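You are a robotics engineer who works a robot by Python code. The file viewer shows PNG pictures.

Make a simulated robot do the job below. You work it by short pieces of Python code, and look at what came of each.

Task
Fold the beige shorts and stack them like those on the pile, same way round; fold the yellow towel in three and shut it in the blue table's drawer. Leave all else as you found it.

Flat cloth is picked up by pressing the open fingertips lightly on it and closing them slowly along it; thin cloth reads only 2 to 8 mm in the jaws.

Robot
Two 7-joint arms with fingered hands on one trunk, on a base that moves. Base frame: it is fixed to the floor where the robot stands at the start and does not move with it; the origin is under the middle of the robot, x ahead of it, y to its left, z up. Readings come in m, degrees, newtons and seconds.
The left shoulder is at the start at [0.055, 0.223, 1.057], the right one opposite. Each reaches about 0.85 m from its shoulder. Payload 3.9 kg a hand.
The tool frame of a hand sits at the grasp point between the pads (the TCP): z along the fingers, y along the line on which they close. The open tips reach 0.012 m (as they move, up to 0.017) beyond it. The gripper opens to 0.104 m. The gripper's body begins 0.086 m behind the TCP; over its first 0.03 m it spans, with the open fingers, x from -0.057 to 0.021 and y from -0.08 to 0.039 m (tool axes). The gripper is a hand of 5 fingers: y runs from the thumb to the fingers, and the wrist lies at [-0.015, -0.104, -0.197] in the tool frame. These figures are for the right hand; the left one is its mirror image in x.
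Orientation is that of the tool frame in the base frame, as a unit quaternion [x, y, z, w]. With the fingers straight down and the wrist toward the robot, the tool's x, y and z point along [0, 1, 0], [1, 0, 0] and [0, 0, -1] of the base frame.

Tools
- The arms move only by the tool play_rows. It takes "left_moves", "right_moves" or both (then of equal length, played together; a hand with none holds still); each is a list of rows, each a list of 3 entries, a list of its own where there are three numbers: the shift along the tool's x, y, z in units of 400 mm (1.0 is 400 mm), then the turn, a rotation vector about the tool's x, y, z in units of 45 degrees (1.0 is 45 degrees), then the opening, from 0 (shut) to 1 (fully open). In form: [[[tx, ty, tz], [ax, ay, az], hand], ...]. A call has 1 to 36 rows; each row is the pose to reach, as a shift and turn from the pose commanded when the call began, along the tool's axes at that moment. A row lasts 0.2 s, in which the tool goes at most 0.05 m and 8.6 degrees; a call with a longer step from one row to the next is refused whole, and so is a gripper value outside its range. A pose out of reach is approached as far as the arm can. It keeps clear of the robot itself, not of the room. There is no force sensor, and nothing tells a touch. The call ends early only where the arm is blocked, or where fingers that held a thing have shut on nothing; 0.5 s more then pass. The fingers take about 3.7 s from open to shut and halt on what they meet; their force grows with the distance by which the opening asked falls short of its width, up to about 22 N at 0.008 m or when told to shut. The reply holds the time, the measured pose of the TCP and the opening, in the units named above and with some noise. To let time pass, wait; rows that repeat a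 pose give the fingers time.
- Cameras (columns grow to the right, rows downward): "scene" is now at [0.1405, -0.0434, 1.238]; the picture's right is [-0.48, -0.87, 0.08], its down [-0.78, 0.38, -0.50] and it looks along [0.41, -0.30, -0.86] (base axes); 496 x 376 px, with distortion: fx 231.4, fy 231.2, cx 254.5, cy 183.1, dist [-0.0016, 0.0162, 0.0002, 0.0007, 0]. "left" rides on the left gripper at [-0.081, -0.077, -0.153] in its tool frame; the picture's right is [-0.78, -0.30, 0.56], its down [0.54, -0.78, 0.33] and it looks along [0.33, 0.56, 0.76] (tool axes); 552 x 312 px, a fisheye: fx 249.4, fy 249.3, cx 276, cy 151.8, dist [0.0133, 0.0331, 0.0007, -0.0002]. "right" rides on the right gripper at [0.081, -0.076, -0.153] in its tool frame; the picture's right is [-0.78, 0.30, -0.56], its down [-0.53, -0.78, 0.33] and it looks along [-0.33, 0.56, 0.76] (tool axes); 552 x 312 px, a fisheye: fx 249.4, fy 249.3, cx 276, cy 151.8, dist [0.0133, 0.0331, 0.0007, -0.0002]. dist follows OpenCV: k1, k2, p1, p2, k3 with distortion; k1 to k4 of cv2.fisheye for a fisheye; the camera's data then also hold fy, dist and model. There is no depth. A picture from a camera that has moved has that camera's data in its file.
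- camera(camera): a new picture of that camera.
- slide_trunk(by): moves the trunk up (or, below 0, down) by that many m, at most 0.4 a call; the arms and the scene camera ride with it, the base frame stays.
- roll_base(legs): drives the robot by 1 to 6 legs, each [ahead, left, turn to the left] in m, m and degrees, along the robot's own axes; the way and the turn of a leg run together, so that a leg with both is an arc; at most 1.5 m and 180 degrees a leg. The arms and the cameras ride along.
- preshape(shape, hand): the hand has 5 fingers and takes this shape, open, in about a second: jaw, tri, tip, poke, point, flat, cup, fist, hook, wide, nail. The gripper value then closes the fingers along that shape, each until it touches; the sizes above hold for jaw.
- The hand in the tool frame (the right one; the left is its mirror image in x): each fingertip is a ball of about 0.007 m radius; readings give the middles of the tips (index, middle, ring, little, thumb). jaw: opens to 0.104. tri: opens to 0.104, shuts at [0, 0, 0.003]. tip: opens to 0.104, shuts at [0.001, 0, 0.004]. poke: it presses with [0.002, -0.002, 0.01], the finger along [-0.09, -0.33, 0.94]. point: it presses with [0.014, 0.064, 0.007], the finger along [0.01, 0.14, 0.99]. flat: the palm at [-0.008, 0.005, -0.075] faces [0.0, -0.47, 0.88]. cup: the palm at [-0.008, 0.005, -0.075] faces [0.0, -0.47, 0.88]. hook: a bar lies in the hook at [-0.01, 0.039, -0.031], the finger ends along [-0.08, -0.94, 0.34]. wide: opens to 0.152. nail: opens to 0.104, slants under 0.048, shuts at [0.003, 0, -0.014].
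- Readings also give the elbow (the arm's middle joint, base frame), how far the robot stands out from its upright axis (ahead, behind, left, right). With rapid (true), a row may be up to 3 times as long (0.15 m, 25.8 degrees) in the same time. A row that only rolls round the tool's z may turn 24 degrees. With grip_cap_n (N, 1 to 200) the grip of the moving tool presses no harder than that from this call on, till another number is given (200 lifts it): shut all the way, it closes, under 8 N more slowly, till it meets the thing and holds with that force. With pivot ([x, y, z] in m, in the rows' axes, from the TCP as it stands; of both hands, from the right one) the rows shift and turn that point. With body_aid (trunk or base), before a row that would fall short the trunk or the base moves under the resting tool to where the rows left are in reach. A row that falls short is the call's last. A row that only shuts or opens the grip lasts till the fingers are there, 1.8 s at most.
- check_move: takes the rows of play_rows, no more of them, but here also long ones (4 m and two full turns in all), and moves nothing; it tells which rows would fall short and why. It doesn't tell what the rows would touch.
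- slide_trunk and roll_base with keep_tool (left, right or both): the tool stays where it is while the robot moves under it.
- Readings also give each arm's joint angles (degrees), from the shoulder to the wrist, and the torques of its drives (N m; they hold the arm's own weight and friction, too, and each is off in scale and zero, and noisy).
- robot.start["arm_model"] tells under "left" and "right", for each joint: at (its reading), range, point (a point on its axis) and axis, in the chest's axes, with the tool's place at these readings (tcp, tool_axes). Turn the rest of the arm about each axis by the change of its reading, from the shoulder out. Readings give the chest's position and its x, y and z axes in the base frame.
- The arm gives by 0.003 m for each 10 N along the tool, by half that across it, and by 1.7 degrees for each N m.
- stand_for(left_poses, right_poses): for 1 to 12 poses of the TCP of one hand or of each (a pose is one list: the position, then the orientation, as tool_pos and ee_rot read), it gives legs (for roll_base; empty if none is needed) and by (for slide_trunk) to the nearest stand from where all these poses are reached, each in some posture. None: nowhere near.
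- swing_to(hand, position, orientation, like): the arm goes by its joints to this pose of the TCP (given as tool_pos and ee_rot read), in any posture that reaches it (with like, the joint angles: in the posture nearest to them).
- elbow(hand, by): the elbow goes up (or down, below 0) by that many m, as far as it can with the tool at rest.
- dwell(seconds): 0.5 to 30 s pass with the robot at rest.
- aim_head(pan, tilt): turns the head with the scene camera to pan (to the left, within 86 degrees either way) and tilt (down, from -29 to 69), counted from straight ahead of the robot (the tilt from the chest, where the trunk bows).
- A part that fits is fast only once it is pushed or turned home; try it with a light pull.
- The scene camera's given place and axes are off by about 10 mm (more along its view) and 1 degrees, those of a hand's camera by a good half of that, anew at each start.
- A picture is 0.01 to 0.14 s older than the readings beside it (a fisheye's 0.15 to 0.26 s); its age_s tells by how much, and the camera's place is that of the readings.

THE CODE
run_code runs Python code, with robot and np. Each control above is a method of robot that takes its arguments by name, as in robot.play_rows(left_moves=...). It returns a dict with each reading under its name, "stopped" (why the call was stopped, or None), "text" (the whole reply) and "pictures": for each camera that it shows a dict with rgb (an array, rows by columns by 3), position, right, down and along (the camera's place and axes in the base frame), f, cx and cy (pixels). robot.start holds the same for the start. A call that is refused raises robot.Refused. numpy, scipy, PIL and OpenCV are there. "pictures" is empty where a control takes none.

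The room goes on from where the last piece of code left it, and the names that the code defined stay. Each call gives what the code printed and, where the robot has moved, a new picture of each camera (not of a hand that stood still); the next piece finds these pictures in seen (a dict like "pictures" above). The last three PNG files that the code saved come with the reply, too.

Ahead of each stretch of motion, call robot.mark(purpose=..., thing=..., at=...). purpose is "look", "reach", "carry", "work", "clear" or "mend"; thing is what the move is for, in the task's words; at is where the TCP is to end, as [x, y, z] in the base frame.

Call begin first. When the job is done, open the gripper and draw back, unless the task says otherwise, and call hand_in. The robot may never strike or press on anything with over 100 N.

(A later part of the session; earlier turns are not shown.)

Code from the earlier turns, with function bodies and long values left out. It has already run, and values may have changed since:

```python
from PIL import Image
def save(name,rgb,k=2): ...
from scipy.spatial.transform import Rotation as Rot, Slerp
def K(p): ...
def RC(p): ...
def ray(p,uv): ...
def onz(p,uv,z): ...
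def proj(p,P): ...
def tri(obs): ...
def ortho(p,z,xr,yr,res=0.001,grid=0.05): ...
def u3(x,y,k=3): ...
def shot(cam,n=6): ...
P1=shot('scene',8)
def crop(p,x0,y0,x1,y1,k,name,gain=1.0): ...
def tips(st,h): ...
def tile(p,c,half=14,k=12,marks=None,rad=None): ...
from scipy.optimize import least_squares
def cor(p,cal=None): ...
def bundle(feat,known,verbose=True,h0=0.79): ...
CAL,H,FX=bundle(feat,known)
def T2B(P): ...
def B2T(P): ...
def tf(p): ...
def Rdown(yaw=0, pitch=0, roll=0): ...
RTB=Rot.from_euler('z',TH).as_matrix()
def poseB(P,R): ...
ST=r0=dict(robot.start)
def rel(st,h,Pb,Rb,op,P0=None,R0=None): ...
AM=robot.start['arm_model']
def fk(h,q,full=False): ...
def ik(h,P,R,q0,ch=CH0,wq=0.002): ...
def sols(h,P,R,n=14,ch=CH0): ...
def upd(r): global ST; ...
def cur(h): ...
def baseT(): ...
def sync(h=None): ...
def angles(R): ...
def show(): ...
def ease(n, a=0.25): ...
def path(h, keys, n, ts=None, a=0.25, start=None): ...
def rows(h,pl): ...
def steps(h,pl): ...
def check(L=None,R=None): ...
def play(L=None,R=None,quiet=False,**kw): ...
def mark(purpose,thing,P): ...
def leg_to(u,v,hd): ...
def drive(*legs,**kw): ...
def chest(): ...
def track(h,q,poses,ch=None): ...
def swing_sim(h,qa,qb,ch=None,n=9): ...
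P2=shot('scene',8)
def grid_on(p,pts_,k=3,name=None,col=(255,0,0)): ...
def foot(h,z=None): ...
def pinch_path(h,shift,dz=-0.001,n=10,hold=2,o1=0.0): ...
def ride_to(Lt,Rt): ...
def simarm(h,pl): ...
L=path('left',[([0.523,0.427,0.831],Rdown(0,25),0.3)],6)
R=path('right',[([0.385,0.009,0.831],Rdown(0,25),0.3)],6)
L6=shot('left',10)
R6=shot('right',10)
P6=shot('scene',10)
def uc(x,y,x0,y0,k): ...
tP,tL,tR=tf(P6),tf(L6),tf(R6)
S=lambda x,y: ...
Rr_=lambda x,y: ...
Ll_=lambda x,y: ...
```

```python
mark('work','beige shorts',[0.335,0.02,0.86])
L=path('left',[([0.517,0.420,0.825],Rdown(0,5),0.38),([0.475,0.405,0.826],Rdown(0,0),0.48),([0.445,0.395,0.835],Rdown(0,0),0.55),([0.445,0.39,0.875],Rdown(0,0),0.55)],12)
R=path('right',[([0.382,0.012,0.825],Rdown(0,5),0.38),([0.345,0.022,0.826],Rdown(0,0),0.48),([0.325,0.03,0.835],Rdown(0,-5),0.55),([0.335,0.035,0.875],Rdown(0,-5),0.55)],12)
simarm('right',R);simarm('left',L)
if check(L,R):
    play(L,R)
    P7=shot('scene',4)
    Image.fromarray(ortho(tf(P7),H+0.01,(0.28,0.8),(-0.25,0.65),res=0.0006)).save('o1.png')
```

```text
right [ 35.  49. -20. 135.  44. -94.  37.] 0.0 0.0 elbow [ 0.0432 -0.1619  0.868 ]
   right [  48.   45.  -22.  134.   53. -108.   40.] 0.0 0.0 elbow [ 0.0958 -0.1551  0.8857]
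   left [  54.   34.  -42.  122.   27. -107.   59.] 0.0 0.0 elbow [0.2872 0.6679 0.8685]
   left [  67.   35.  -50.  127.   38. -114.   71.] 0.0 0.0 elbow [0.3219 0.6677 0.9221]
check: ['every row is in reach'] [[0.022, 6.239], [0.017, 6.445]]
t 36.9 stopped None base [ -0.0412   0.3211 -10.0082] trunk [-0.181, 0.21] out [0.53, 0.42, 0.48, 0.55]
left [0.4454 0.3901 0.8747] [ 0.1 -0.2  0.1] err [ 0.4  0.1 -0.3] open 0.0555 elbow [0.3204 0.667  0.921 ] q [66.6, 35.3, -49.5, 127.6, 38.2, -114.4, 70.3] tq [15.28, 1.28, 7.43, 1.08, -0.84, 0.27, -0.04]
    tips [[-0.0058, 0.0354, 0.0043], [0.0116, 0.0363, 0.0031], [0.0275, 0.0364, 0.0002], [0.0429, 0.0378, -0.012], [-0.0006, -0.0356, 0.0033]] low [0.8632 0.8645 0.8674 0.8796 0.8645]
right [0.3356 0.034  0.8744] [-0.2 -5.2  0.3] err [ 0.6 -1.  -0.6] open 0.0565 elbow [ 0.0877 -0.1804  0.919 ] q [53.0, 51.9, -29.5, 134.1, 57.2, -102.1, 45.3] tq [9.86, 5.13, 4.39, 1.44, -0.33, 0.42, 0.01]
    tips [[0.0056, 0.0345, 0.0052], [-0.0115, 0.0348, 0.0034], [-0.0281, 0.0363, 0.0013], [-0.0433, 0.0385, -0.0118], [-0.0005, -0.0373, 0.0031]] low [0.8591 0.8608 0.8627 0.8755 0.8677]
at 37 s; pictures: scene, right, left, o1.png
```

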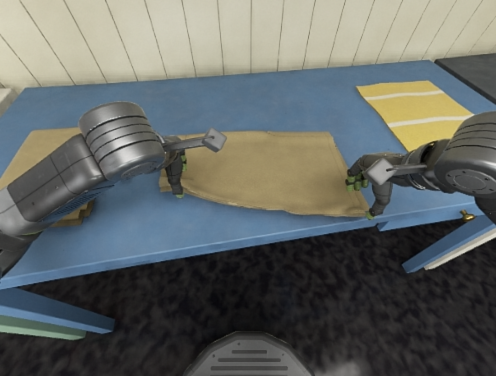

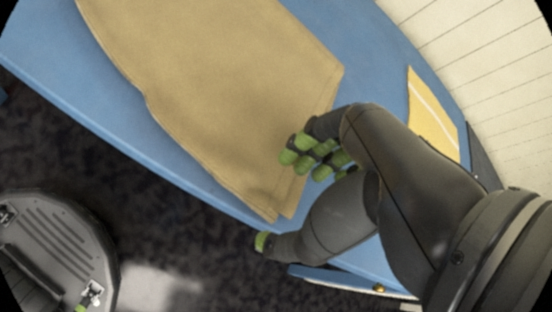

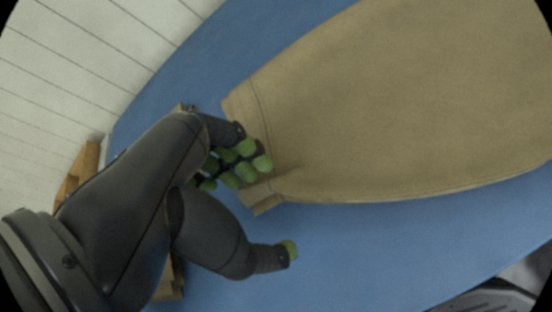

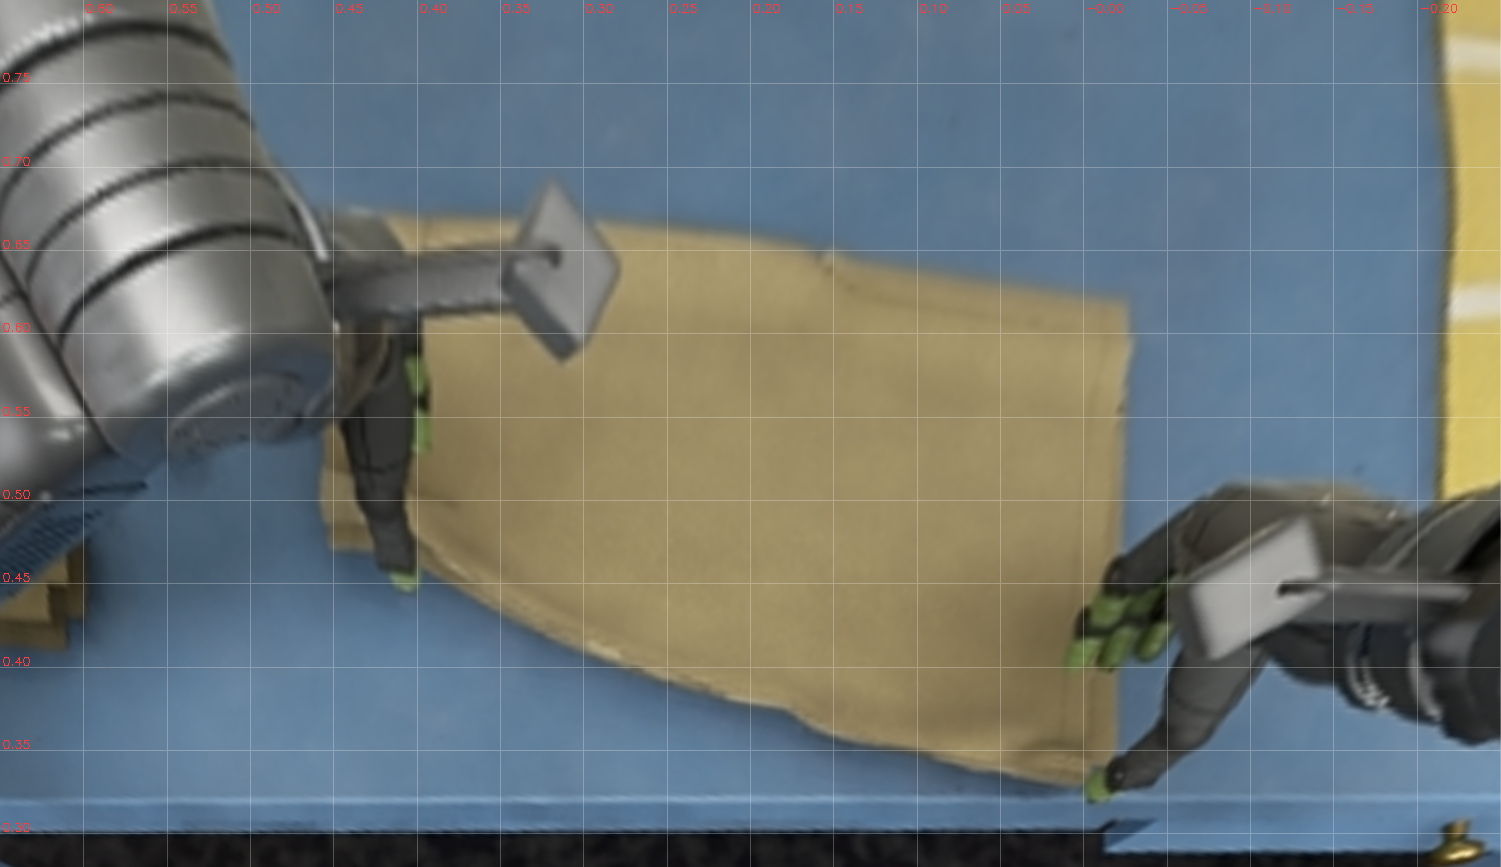

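```python
L7=shot('left',10);R7=shot('right',10);P7=shot('scene',8)
crop(L7,190,40,430,240,6,'l.png',1.8);crop(R7,60,0,360,240,5,'r.png',1.8)
a=ortho(tf(L7),H+0.01,(0.33,0.72),(0.1,0.55),res=0.0005); b=ortho(tf(R7),H+0.01,(0.3,0.69),(-0.1,0.3),res=0.0005)
n=min(len(a),len(b)); Image.fromarray(np.hstack([a[:n],b[:n]])).save('o2.png')
```

```text
at 37 s; pictures: l.png, r.png, o2.png
```

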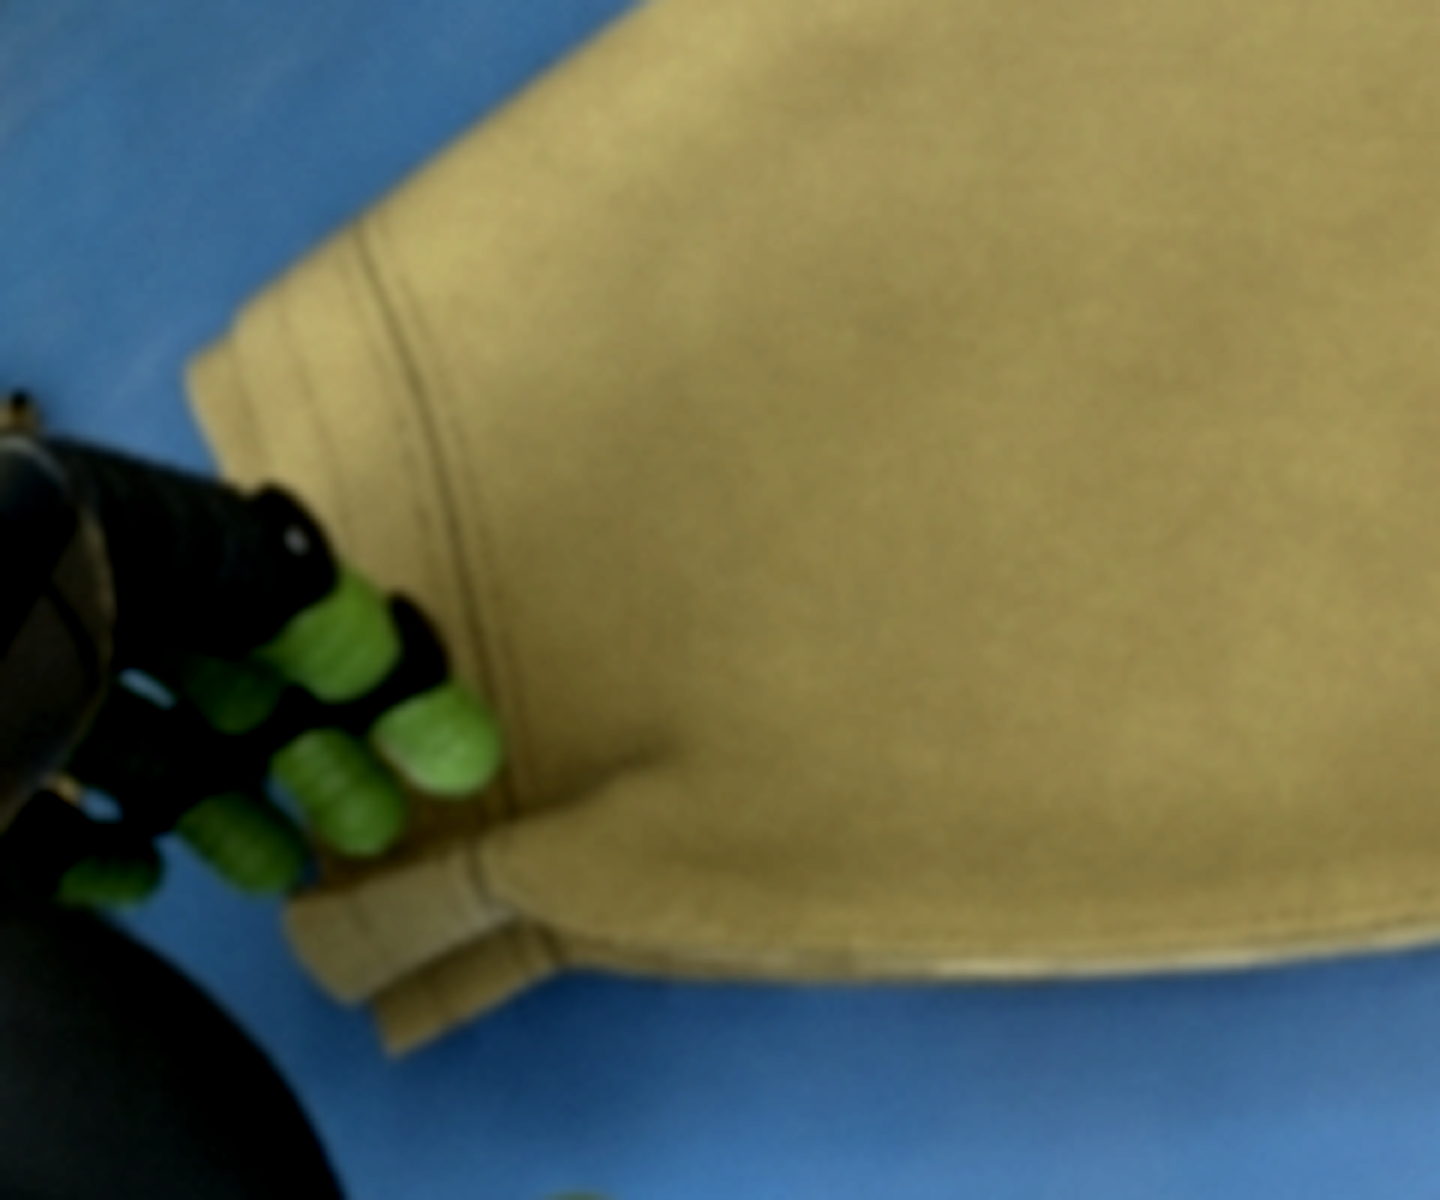

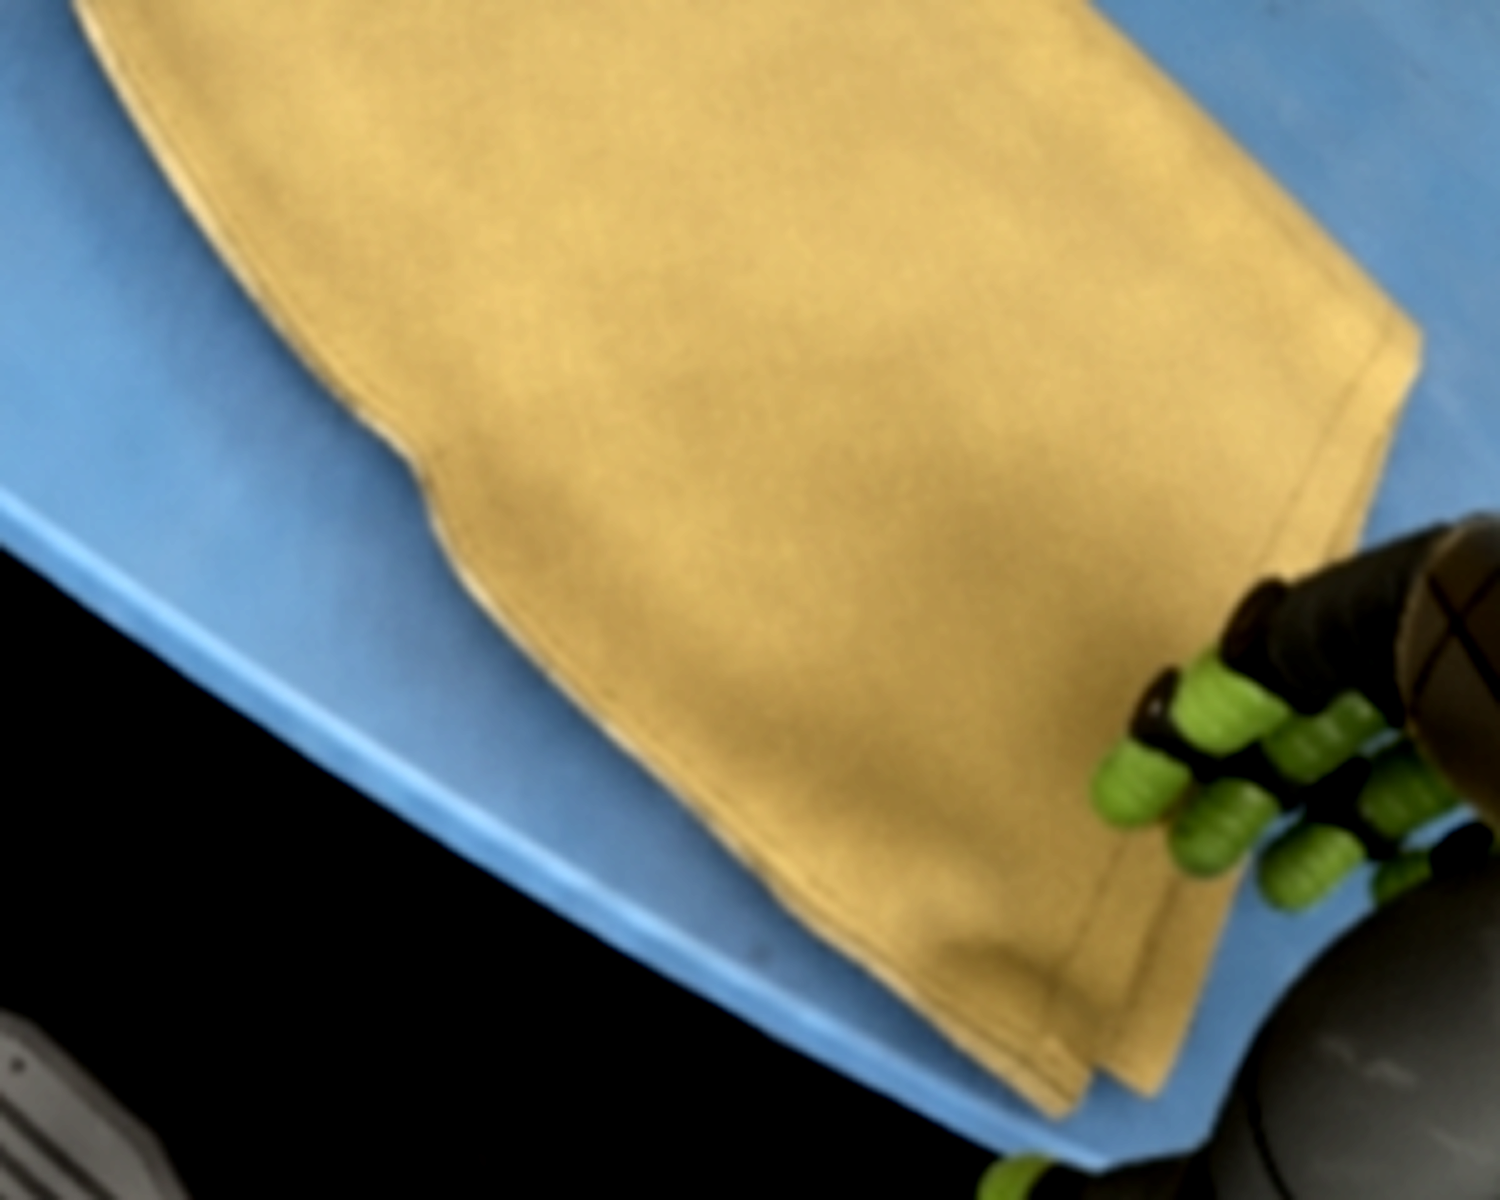

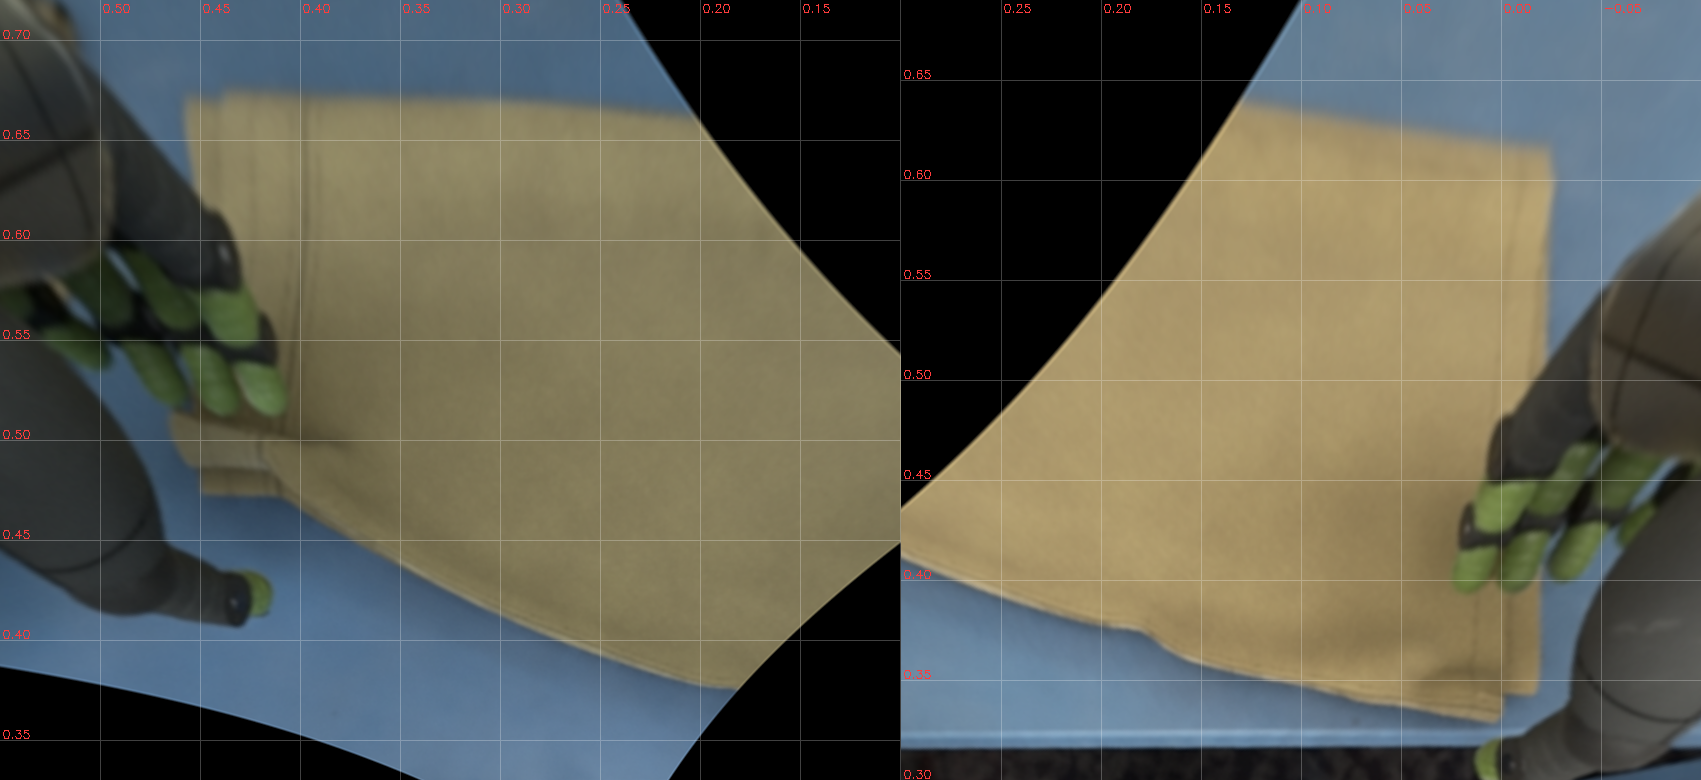

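```python
crop(P6,0,110,160,240,9,'a.png',1.6); crop(P2,0,150,150,320,7,'b.png',1.6)
ims=[ortho(tf(p),H+0.03,(0.36,0.78),(0.47,0.87),res=0.0007) for p in (P1,P2,P6)]
Image.fromarray(np.hstack(ims)).save('o2.png')
```

```text
at 37 s; pictures: a.png, b.png, o2.png
```

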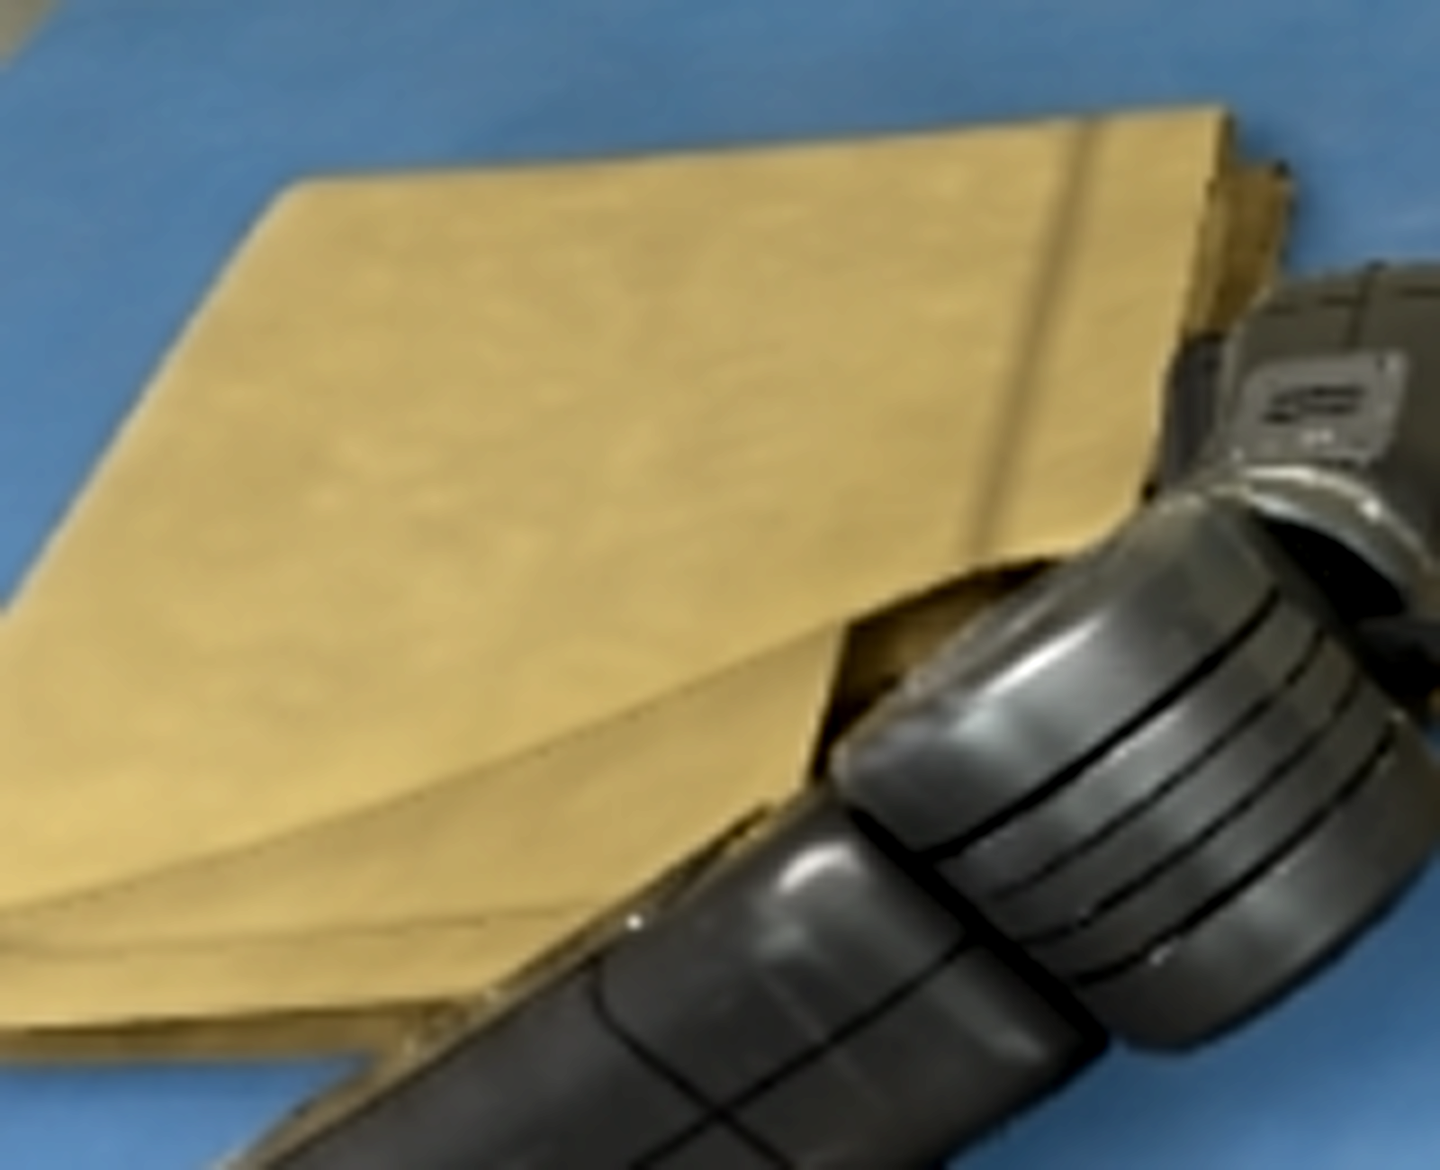

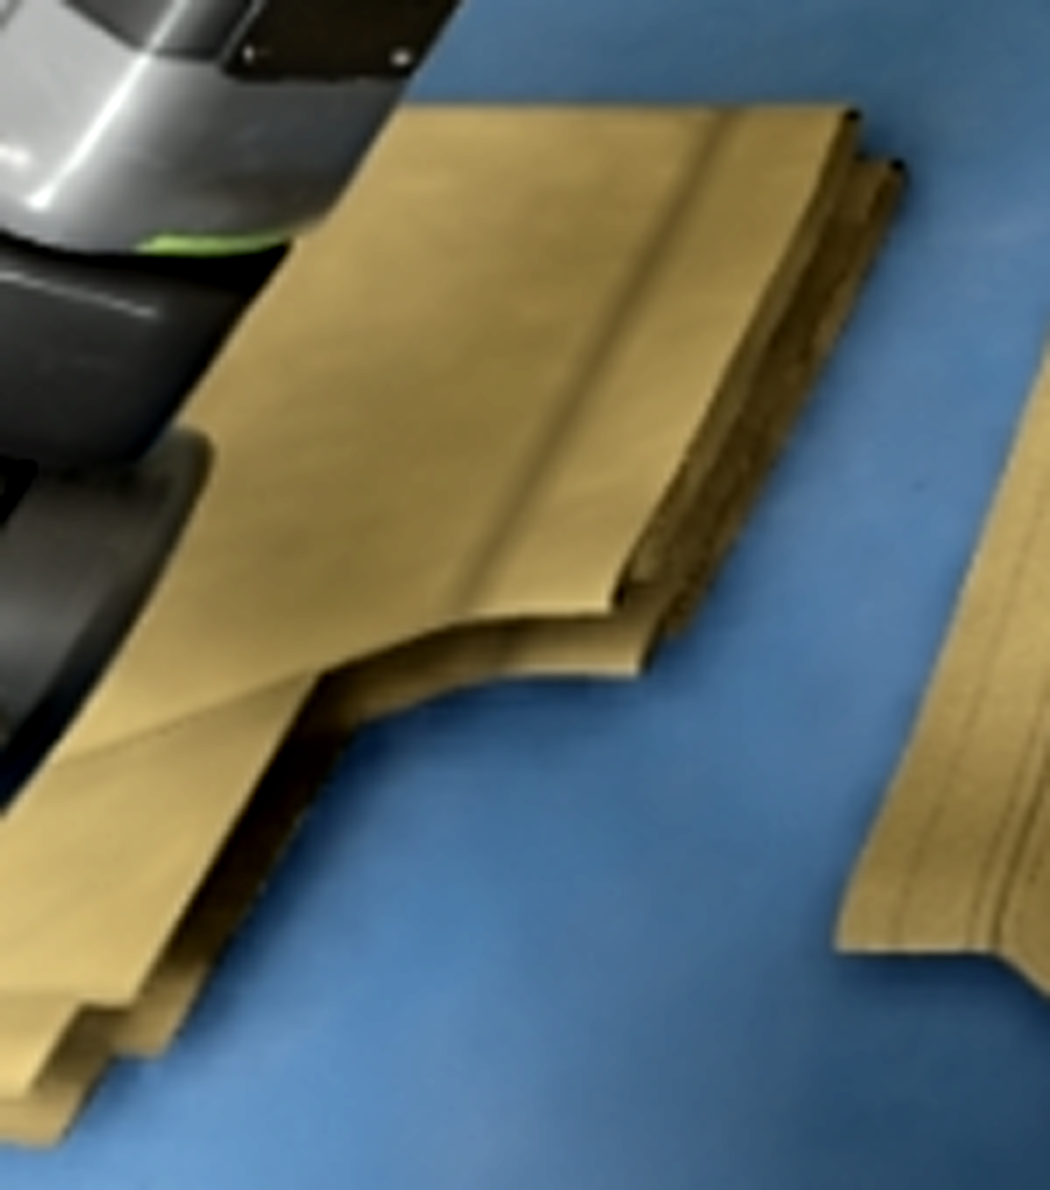

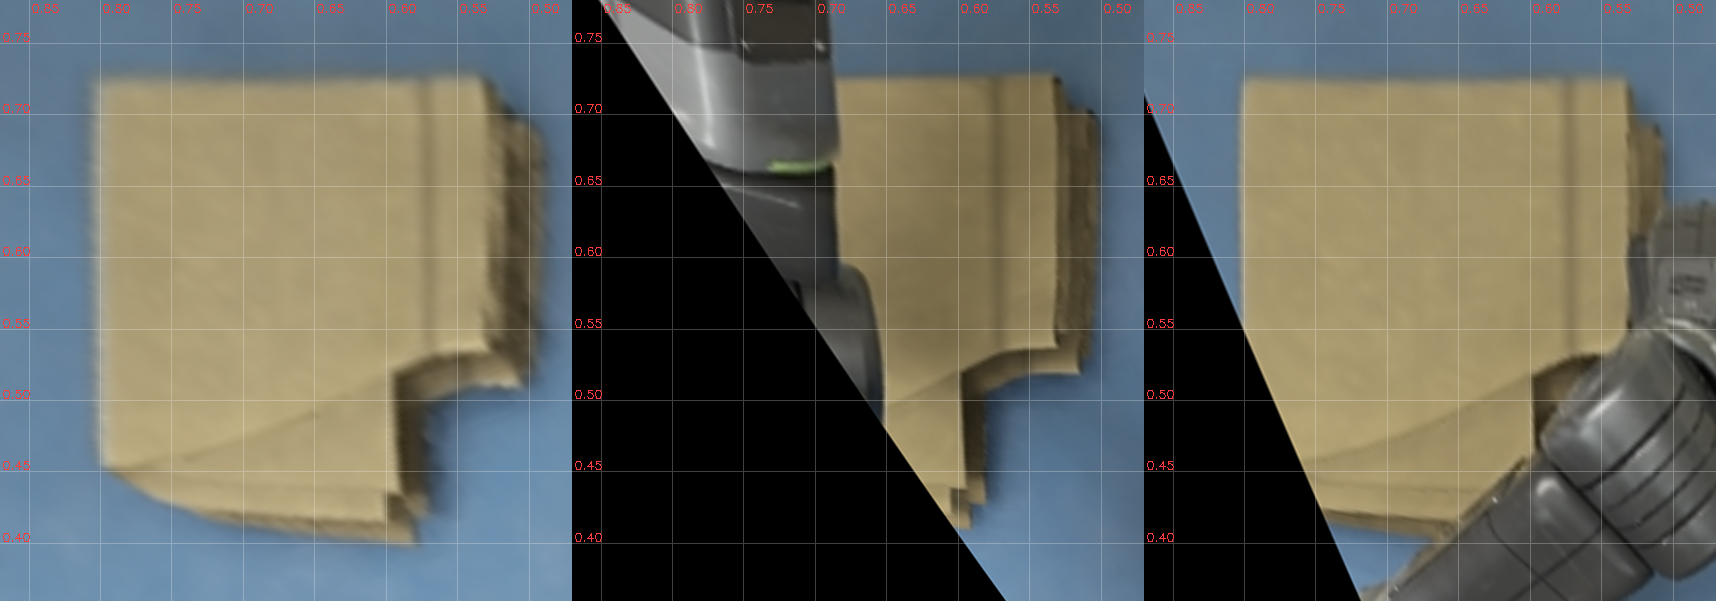

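```python
def remap(pl,bh):
    # poses as they would be from base bh, put into the present base
    b=baseT(); a=np.radians(b[2]-bh[2]); M=Rot.from_euler('z',a).as_matrix()
    return [(np.r_[b[:2],0]+M@(np.array(P)-np.r_[bh[:2],0]),M@R,o) for P,R,o in pl]
def fold2_keys(v0,v1,uL=0.63,uR=0.52,pL=-20,pR=30,hz=0.19,yL=-90,yR=90):
    L=[];R=[]
    for s in np.linspace(0,1,9):
        x=np.cos(np.pi*s)*0.35+(1-2*s)*0.65; v=(v0+v1)/2+x*(v0-v1)/2; z=0.815+0.02*s+hz*(1-abs(x)**2.3)
        L.append((np.array([uL,v,z]),Rdown(yL,9*(1-s)+pL*s),0)); R.append((np.array([uR,v,z]),Rdown(yR,-6*(1-s)+pR*s),0))
    return L,R
def chk_from(bh,L,R):
    L=remap(L,bh);R=remap(R,bh)
    t=robot.check_move(left_moves=rows('left',L),right_moves=rows('right',R))['text'].split('\n')
    return [x[:260] for x in t if 'fingertips' not in x]
for bh in ([0.12,0.15,0],[0.13,0.12,0],[0.10,0.12,0],[0.12,0.18,-10],[0.15,0.15,0]):
    L,R=fold2_keys(0.405,-0.02)
    preL=[(np.array([0.63,0.42,0.88]),Rdown(-60,0),0)];preR=[(np.array([0.52,0.25,0.88]),Rdown(60,0),0)]
    print(bh,chk_from(np.array(bh,float),preL+L,preR+R))
```

```text
[0.12, 0.15, 0] ['every row is in reach']
[0.13, 0.12, 0] ['every row is in reach']
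[0.1, 0.12, 0] ['every row is in reach']
[0.12, 0.18, -10] ['every row is in reach']
[0.15, 0.15, 0] ['every row is in reach']
at 37 s; pictures: scene
```

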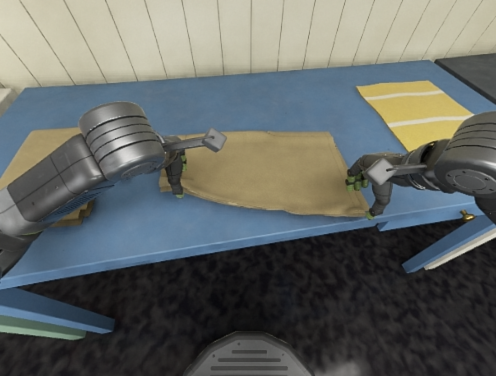

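```python
def simall(h,pl,bh=None,q=None,every=1):
    if bh is not None: pl=remap(pl,np.array(bh,float))
    q=np.array(ST[h+'_joint angles'],float) if q is None else q
    tr=track(h,q,[(T2B(P),RTB@R) for P,R,o in pl],chest()); rg=np.array(AM[h]['range'])
    for i,(q,e,a,el) in enumerate(tr):
        if i%every==0 or i==len(tr)-1:
            el=B2T(el)
            if bh is not None:
                b=baseT(); M=Rot.from_euler('z',np.radians(bh[2]-b[2])).as_matrix(); el=np.r_[bh[:2],0]+M@(el-np.r_[b[:2],0])
            print('  ',h,i,np.round(q),'m',round(np.min(np.minimum(q-rg[:,0],rg[:,1]-q))),round(e,4),'elbow',np.round(el,2))
    return tr[-1][0]
bh=[0.12,0.14,0]
L,R=fold2_keys(0.405,-0.02)
pL=[(np.array([0.6,0.35,0.88]),Rdown(-30,0),0),(np.array([0.63,0.42,0.88]),Rdown(-60,0),0)];pR=[(np.array([0.52,0.05,0.88]),Rdown(30,0),0),(np.array([0.52,0.25,0.88]),Rdown(60,0),0)]
simall('left',pL+L+[(np.array([0.63,0.08,0.88]),Rdown(-90,0),0),(np.array([0.63,0.16,0.815]),Rdown(-90,9),0)],bh,every=2)
simall('right',pR+R+[(np.array([0.46,0.08,0.88]),Rdown(90,0),0),(np.array([0.42,0.16,0.815]),Rdown(90,-6),0)],bh,every=2)
```

```text
left 0 [ 58.  51. -34. 121.  64. -86.  21.] m 23 0.0 elbow [0.35 0.62 0.93]
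   left 2 [ 54.  43. -25.  82.  97. -96. -66.] m 19 0.0 elbow [0.36 0.59 0.9 ]
   left 4 [  75.   33.  -32.   88.   94. -104.  -41.] m 11 0.0 elbow [0.44 0.54 0.96]
   left 6 [  90.   16.  -41.   81.   88. -106.  -27.] m 9 0.0 elbow [0.49 0.45 1.02]
   left 8 [  92.   -1.  -52.   70.   79. -100.  -25.] m 15 0.0 elbow [0.5  0.35 1.03]
   left 10 [ 86. -17. -64.  49.  69. -88. -30.] m 6 0.0 elbow [0.48 0.26 1.  ]
   left 12 [ 61.  21. -43.  89.  82. -81. -42.] m 34 0.0 elbow [0.43 0.48 0.88]
   right 0 [  60.   35.  -42.  137.   52. -102.   42.] m 7 0.0 elbow [ 0.4  -0.26  0.9 ]
   right 2 [ 72. -19. -64.  70.  59. -80. -13.] m 4 0.0 elbow [0.45 0.05 0.93]
   right 4 [ 78.  -7. -48.  93.  70. -92.  -6.] m 16 0.0 elbow [ 0.48 -0.03  0.95]
   right 6 [ 74.   8. -32. 108.  83. -98.  -7.] m 17 0.0 elbow [ 0.48 -0.12  0.94]
   right 8 [ 55.  23. -13. 117.  94. -98. -22.] m 17 0.0 elbow [ 0.41 -0.2   0.86]
   right 10 [ 26.  28.   3. 110.  99. -98. -54.] m 17 0.0 elbow [ 0.28 -0.23  0.79]
   right 12 [  44.   10.  -44.  130.   57. -109.   -9.] m 6 0.0 elbow [ 0.37 -0.12  0.8 ]
at 37 s; pictures: none, as the robot has not moved
```

```python
def with_elbow(h,q,dz,ch=None):
    ch=ch or chest(); P,Rm,pts,_=fk(h,q,True); z0=(ch[1]@pts[3])[2]; rg=np.array(AM[h]['range'])
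    for d in np.linspace(0,dz,7)[1:]:
        q1=np.clip(q,rg[:,0]+1.01,rg[:,1]-1.01)
        def f(x):
            p,r,pp,_=fk(h,x,True); return np.r_[(p-P)*100,Rot.from_matrix(r@Rm.T).as_rotvec()*20,((ch[1]@pp[3])[2]-z0-d)*10,(x-q1)*0.002]
        q=least_squares(f,q1,bounds=(rg[:,0]+1,rg[:,1]-1),max_nfev=50).x
    return q
for dz in (0.08,0.14,0.2):
    q=with_elbow('right',np.array(ST['right_joint angles'],float),dz); print(dz,np.round(q))
    simall('right',pR+R+[(np.array([0.46,0.08,0.88]),Rdown(90,0),0),(np.array([0.42,0.16,0.815]),Rdown(90,-6),0)],bh,q=q,every=2)
for dz in (0.1,):
    q=with_elbow('left',np.array(ST['left_joint angles'],float),dz); print(dz,np.round(q))
    simall('left',pL+L+[(np.array([0.63,0.08,0.88]),Rdown(-90,0),0),(np.array([0.63,0.16,0.815]),Rdown(-90,9),0)],bh,q=q,every=2)
```

```text
0.08 [ 73.  64. -55. 134.  64. -87.  54.]
   right 0 [ 77.  45. -61. 137.  58. -88.  52.] m 7 0.0 elbow [ 0.4  -0.3   0.97]
   right 2 [ 80. -16. -74.  70.  70. -72.  -9.] m 7 0.0 elbow [0.47 0.03 0.96]
   right 4 [ 87.  -0. -59.  93.  80. -81.  -3.] m 23 0.0 elbow [ 0.5  -0.06  1.  ]
   right 6 [ 83.  19. -44. 108.  92. -84.  -6.] m 31 0.0 elbow [ 0.48 -0.17  0.98]
   right 8 [ 61.  38. -28. 117. 103. -81. -24.] m 27 0.0 elbow [ 0.39 -0.27  0.91]
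   right 10 [ 28.  46. -12. 110. 112. -79. -59.] m 34 0.0 elbow [ 0.27 -0.31  0.85]
   right 12 [ 53.  18. -53. 130.  64. -98.  -2.] m 14 0.0 elbow [ 0.41 -0.16  0.84]
0.14 [ 98.  68. -84. 134.  67. -77.  59.]
   right 0 [ 98.  50. -84. 137.  61. -74.  61.] m 7 0.0 elbow [ 0.4  -0.32  1.06]
   right 2 [ 89. -15. -84.  70.  81. -63.  -7.] m 8 0.0 elbow [0.48 0.02 1.  ]
   right 4 [ 96.   5. -71.  93.  90. -69.  -2.] m 28 0.0 elbow [ 0.5  -0.09  1.05]
   right 6 [ 93.  26. -58. 108. 101. -71.  -8.] m 36 0.0 elbow [ 0.48 -0.21  1.04]
   right 8 [ 73.  50. -46. 117. 113. -66. -29.] m 27 0.0 elbow [ 0.38 -0.32  0.97]
   right 10 [ 42.  63. -38. 110. 128. -61. -70.] m 34 0.0 elbow [ 0.28 -0.36  0.93]
   right 12 [ 67.  26. -67. 130.  70. -83.   4.] m 14 0.0 elbow [ 0.44 -0.2   0.91]
0.2 [ 126.   66. -115.  134.   69.  -66.   63.]
   right 0 [ 121.   48. -110.  137.   63.  -60.   69.] m 7 0.0 elbow [ 0.39 -0.31  1.14]
   right 2 [ 97. -14. -95.  70.  93. -55.  -6.] m 9 0.0001 elbow [0.49 0.02 1.05]
   right 4 [106.   7. -82.  93. 100. -58.  -3.] m 30 0.0 elbow [ 0.5 -0.1  1.1]
   right 6 [104.  31. -71. 108. 109. -60. -11.] m 36 0.0 elbow [ 0.47 -0.23  1.09]
   right 8 [ 87.  55. -64. 117. 121. -57. -35.] m 27 0.0 elbow [ 0.37 -0.34  1.02]
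   right 10 [ 59.  69. -61. 110. 139. -54. -78.] m 25 0.0 elbow [ 0.28 -0.38  0.98]
   right 12 [ 81.  29. -80. 130.  74. -70.   8.] m 14 0.0 elbow [ 0.46 -0.22  0.97]
0.1 [  89.   44.  -76.  128.   51. -100.   86.]
   left 0 [ 85.  63. -69. 121.  72. -67.  29.] m 23 0.0 elbow [0.34 0.65 1.02]
   left 2 [ 69.  55. -56.  82. 115. -80. -71.] m 35 0.0 elbow [0.36 0.63 0.97]
   left 4 [ 89.  45. -58.  88. 110. -88. -44.] m 27 0.0 elbow [0.42 0.59 1.03]
   left 6 [102.  25. -64.  81. 105. -91. -29.] m 24 0.0 elbow [0.48 0.49 1.08]
   left 8 [103.   5. -72.  70.  97. -87. -24.] m 28 0.0 elbow [0.5  0.38 1.09]
   left 10 [ 95. -14. -82.  49.  89. -79. -28.] m 9 0.0 elbow [0.49 0.27 1.04]
   left 12 [ 75.  31. -66.  89.  99. -64. -42.] m 51 0.0 elbow [0.45 0.52 0.95]
at 37 s; pictures: none, as the robot has not moved
```

```python
mark('reach','beige shorts',[0.52,0.425,0.815])
upd(robot.elbow(hand='right',by=0.16)); upd(robot.elbow(hand='left',by=0.08)); sync(); show()
drive(leg_to(0.12,0.14,0))
P8=shot('scene',6);L8=shot('left',6);R8=shot('right',6)
Image.fromarray(ortho(tf(P8),H+0.008,(0.3,0.8),(-0.25,0.65),res=0.0006)).save('o1.png')
```

```text
t 40.0 stopped None base [ -0.0412   0.3211 -10.0082] trunk [-0.181, 0.21] out [0.53, 0.42, 0.51, 0.58]
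left [0.4453 0.3902 0.8746] [ 0.1 -0.1  0.1] err [0. 0. 0.] open 0.0555 elbow [0.3309 0.6995 1.    ] q [83.9, 43.2, -70.0, 127.5, 49.0, -102.6, 83.1] tq [15.43, 1.5, 8.28, 0.11, -0.74, 0.09, -0.04]
    tips [[-0.0058, 0.0354, 0.0043], [0.0116, 0.0363, 0.0031], [0.0275, 0.0364, 0.0002], [0.0429, 0.0378, -0.012], [-0.0006, -0.0356, 0.0033]] low [0.8632 0.8645 0.8674 0.8796 0.8643]
right [0.3351 0.0343 0.8746] [ 0.  -5.2  0.3] err [0. 0. 0.] open 0.0565 elbow [ 0.0629 -0.2208  1.075 ] q [105.6, 67.8, -92.3, 134.0, 67.4, -73.7, 60.0] tq [8.99, -0.98, 5.34, -0.65, -0.49, 0.33, -0.07]
    tips [[0.0056, 0.0345, 0.0052], [-0.0115, 0.0348, 0.0034], [-0.0281, 0.0363, 0.0013], [-0.0433, 0.0385, -0.0118], [-0.0005, -0.0373, 0.0031]] low [0.8593 0.861  0.8629 0.8757 0.8679]
t 42.4 stopped None base [0.1179 0.1445 0.6918] trunk [-0.182, 0.209] out [0.53, 0.42, 0.51, 0.58]
left [0.5861 0.2977 0.8749] [10.6 -0.2  0. ] err [0. 0. 0.] open 0.0557 elbow [0.4175 0.5809 1.    ] q [83.8, 43.2, -69.9, 127.6, 49.0, -102.7, 83.0] tq [15.86, 1.53, 8.17, 0.3, -0.89, 0.13, -0.01]
    tips [[-0.0058, 0.0354, 0.0043], [0.0116, 0.0363, 0.0031], [0.0275, 0.0364, 0.0002], [0.0429, 0.0378, -0.012], [-0.0006, -0.0356, 0.0033]] low [0.8635 0.8647 0.8676 0.8798 0.8647]
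right [ 0.5423 -0.0723  0.8744] [10.4 -5.   0. ] err [0. 0. 0.] open 0.0565 elbow [ 0.3215 -0.3719  1.074 ] q [105.6, 67.9, -92.3, 134.3, 67.0, -73.9, 60.1] tq [9.32, -0.06, 5.14, -0.43, -0.61, 0.3, -0.03]
    tips [[0.0056, 0.0345, 0.0052], [-0.0115, 0.0348, 0.0034], [-0.0281, 0.0363, 0.0013], [-0.0433, 0.0385, -0.0118], [-0.0005, -0.0373, 0.0031]] low [0.8592 0.861  0.8629 0.8758 0.8675]
at 42 s; pictures: scene, right, left, o1.png
```

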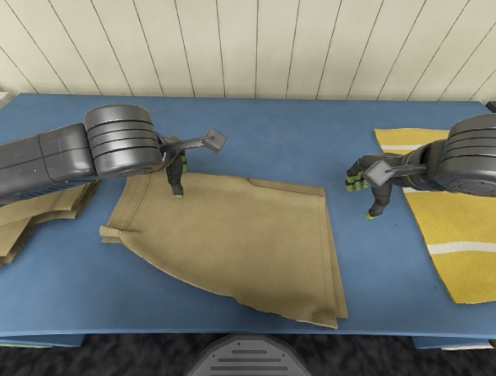

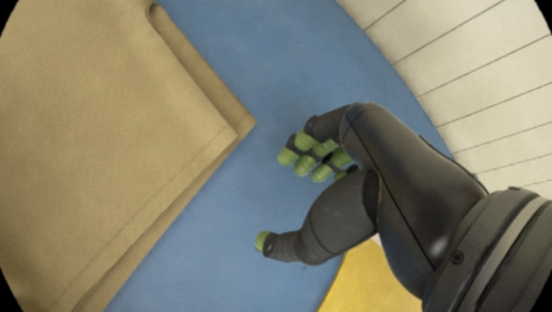

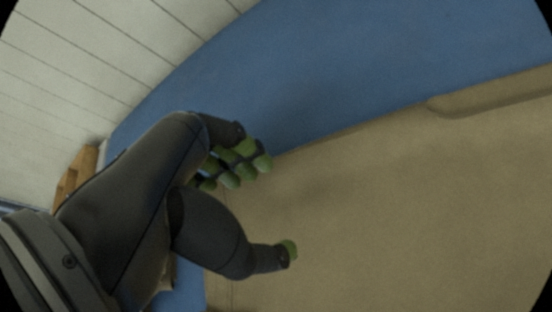

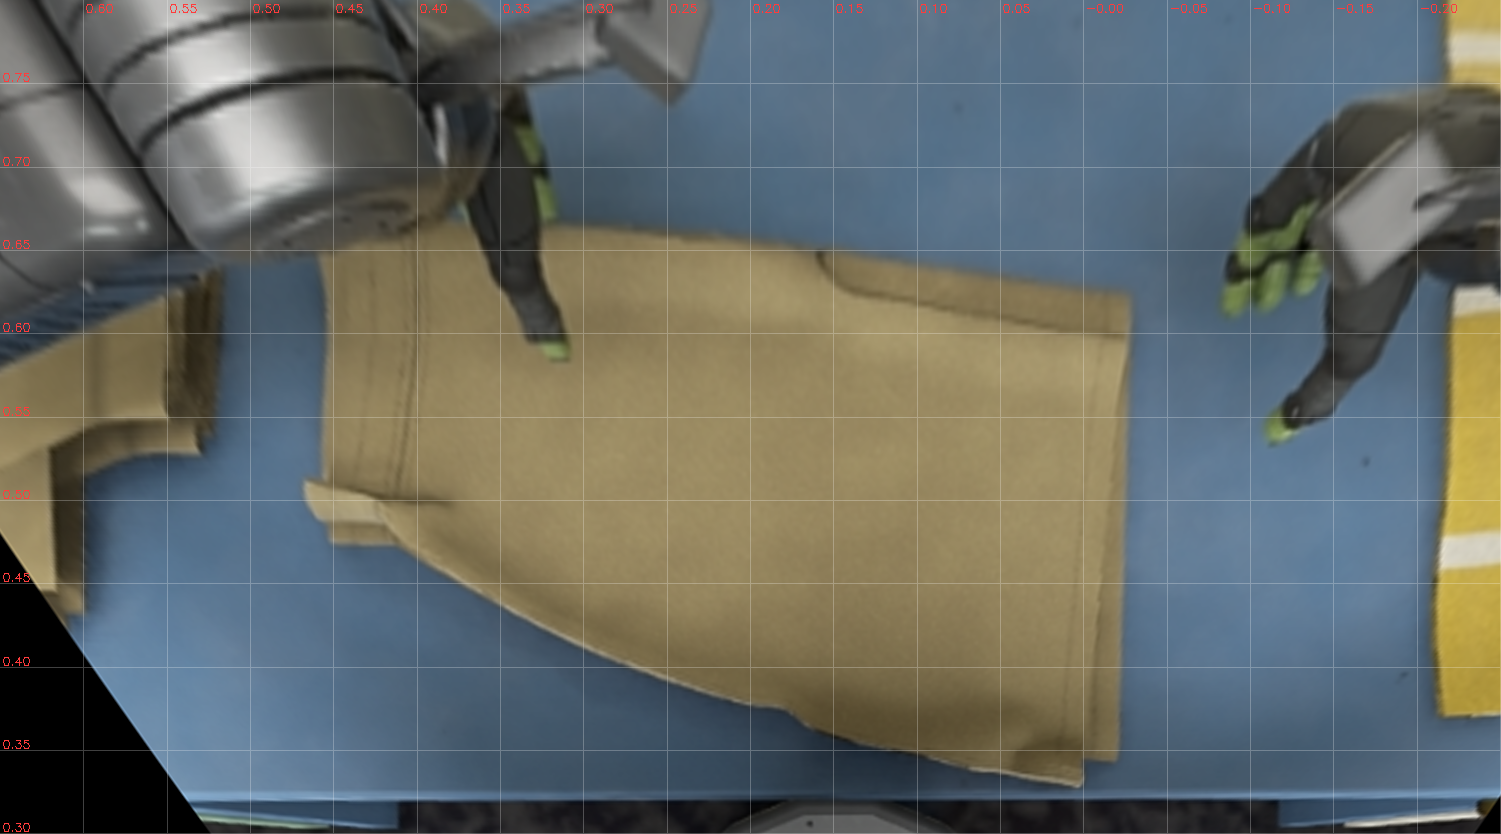

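```python
L=path('left',[([0.62,0.38,0.885],Rdown(-40,2),0.55),([0.632,0.427,0.875],Rdown(-90,7),0.55),([0.632,0.429,0.845],Rdown(-90,9),0.55)],20,ts=[0.36,0.76,1],a=0.15)
R=path('right',[([0.53,0.15,0.885],Rdown(55,-5),0.55),([0.522,0.385,0.875],Rdown(88,-6),0.55),([0.522,0.427,0.845],Rdown(90,-6),0.55)],20,ts=[0.43,0.87,1])
simall('left',L,every=10);simall('right',R,every=10)
if check(L,R):
    play(L,R)
    L9=shot('left',6);R9=shot('right',6)
    grid_on(L9,foot('left',H+0.004),name='l.png');grid_on(R9,foot('right',H+0.004),name='r.png')
```

```text
left 0 [  84.   45.  -70.  127.   49. -100.   80.] m 15 0.0 elbow [0.41 0.59 1.  ]
   left 10 [ 76.  63. -57.  98. 105. -69. -36.] m 46 0.0 elbow [0.33 0.66 1.01]
   left 19 [ 73.  56. -56.  79. 117. -84. -72.] m 31 0.0 elbow [0.36 0.63 0.98]
   right 0 [105.  67. -92. 134.  67. -73.  59.] m 10 0.0 elbow [ 0.32 -0.37  1.08]
   right 10 [104.  19. -89. 111.  79. -62.  31.] m 33 0.0 elbow [ 0.49 -0.16  1.09]
   right 19 [ 96. -18. -88.  65.  90. -61.  -8.] m 5 0.0 elbow [0.48 0.05 1.05]
check: ['every row is in reach'] [[0.015, 7.883], [0.036, 6.324]]
t 47.6 stopped None base [0.1179 0.1445 0.6918] trunk [-0.182, 0.209] out [0.58, 0.42, 0.56, 0.29]
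left [0.6313 0.4286 0.8454] [-90.2   8.9   0. ] err [-0.7 -0.4  0.4] open 0.0557 elbow [0.3531 0.6348 0.989 ] q [74.9, 56.8, -58.7, 80.0, 118.6, -83.0, -71.7] tq [16.07, 4.58, 9.3, 1.21, 1.11, 0.26, 0.05]
    tips [[-0.0058, 0.0354, 0.0043], [0.0116, 0.0363, 0.0031], [0.0275, 0.0364, 0.0002], [0.0429, 0.0378, -0.012], [-0.0006, -0.0356, 0.0033]] low [0.8396 0.841  0.8438 0.8561 0.8296]
right [0.5225 0.4266 0.8433] [90.1 -5.9 -0.1] err [ 0.5 -0.4 -1.7] open 0.0565 elbow [0.4839 0.0422 1.047 ] q [96.7, -17.4, -88.4, 66.2, 90.6, -60.1, -7.1] tq [13.61, -0.48, 5.76, 0.02, 0.18, 0.63, -0.11]
    tips [[0.0056, 0.0345, 0.0052], [-0.0115, 0.0348, 0.0034], [-0.0281, 0.0363, 0.0013], [-0.0433, 0.0385, -0.0118], [-0.0005, -0.0373, 0.0031]] low [0.8276 0.8294 0.8313 0.8442 0.8371]
at 48 s; pictures: scene, right, left, l.png, r.png
```

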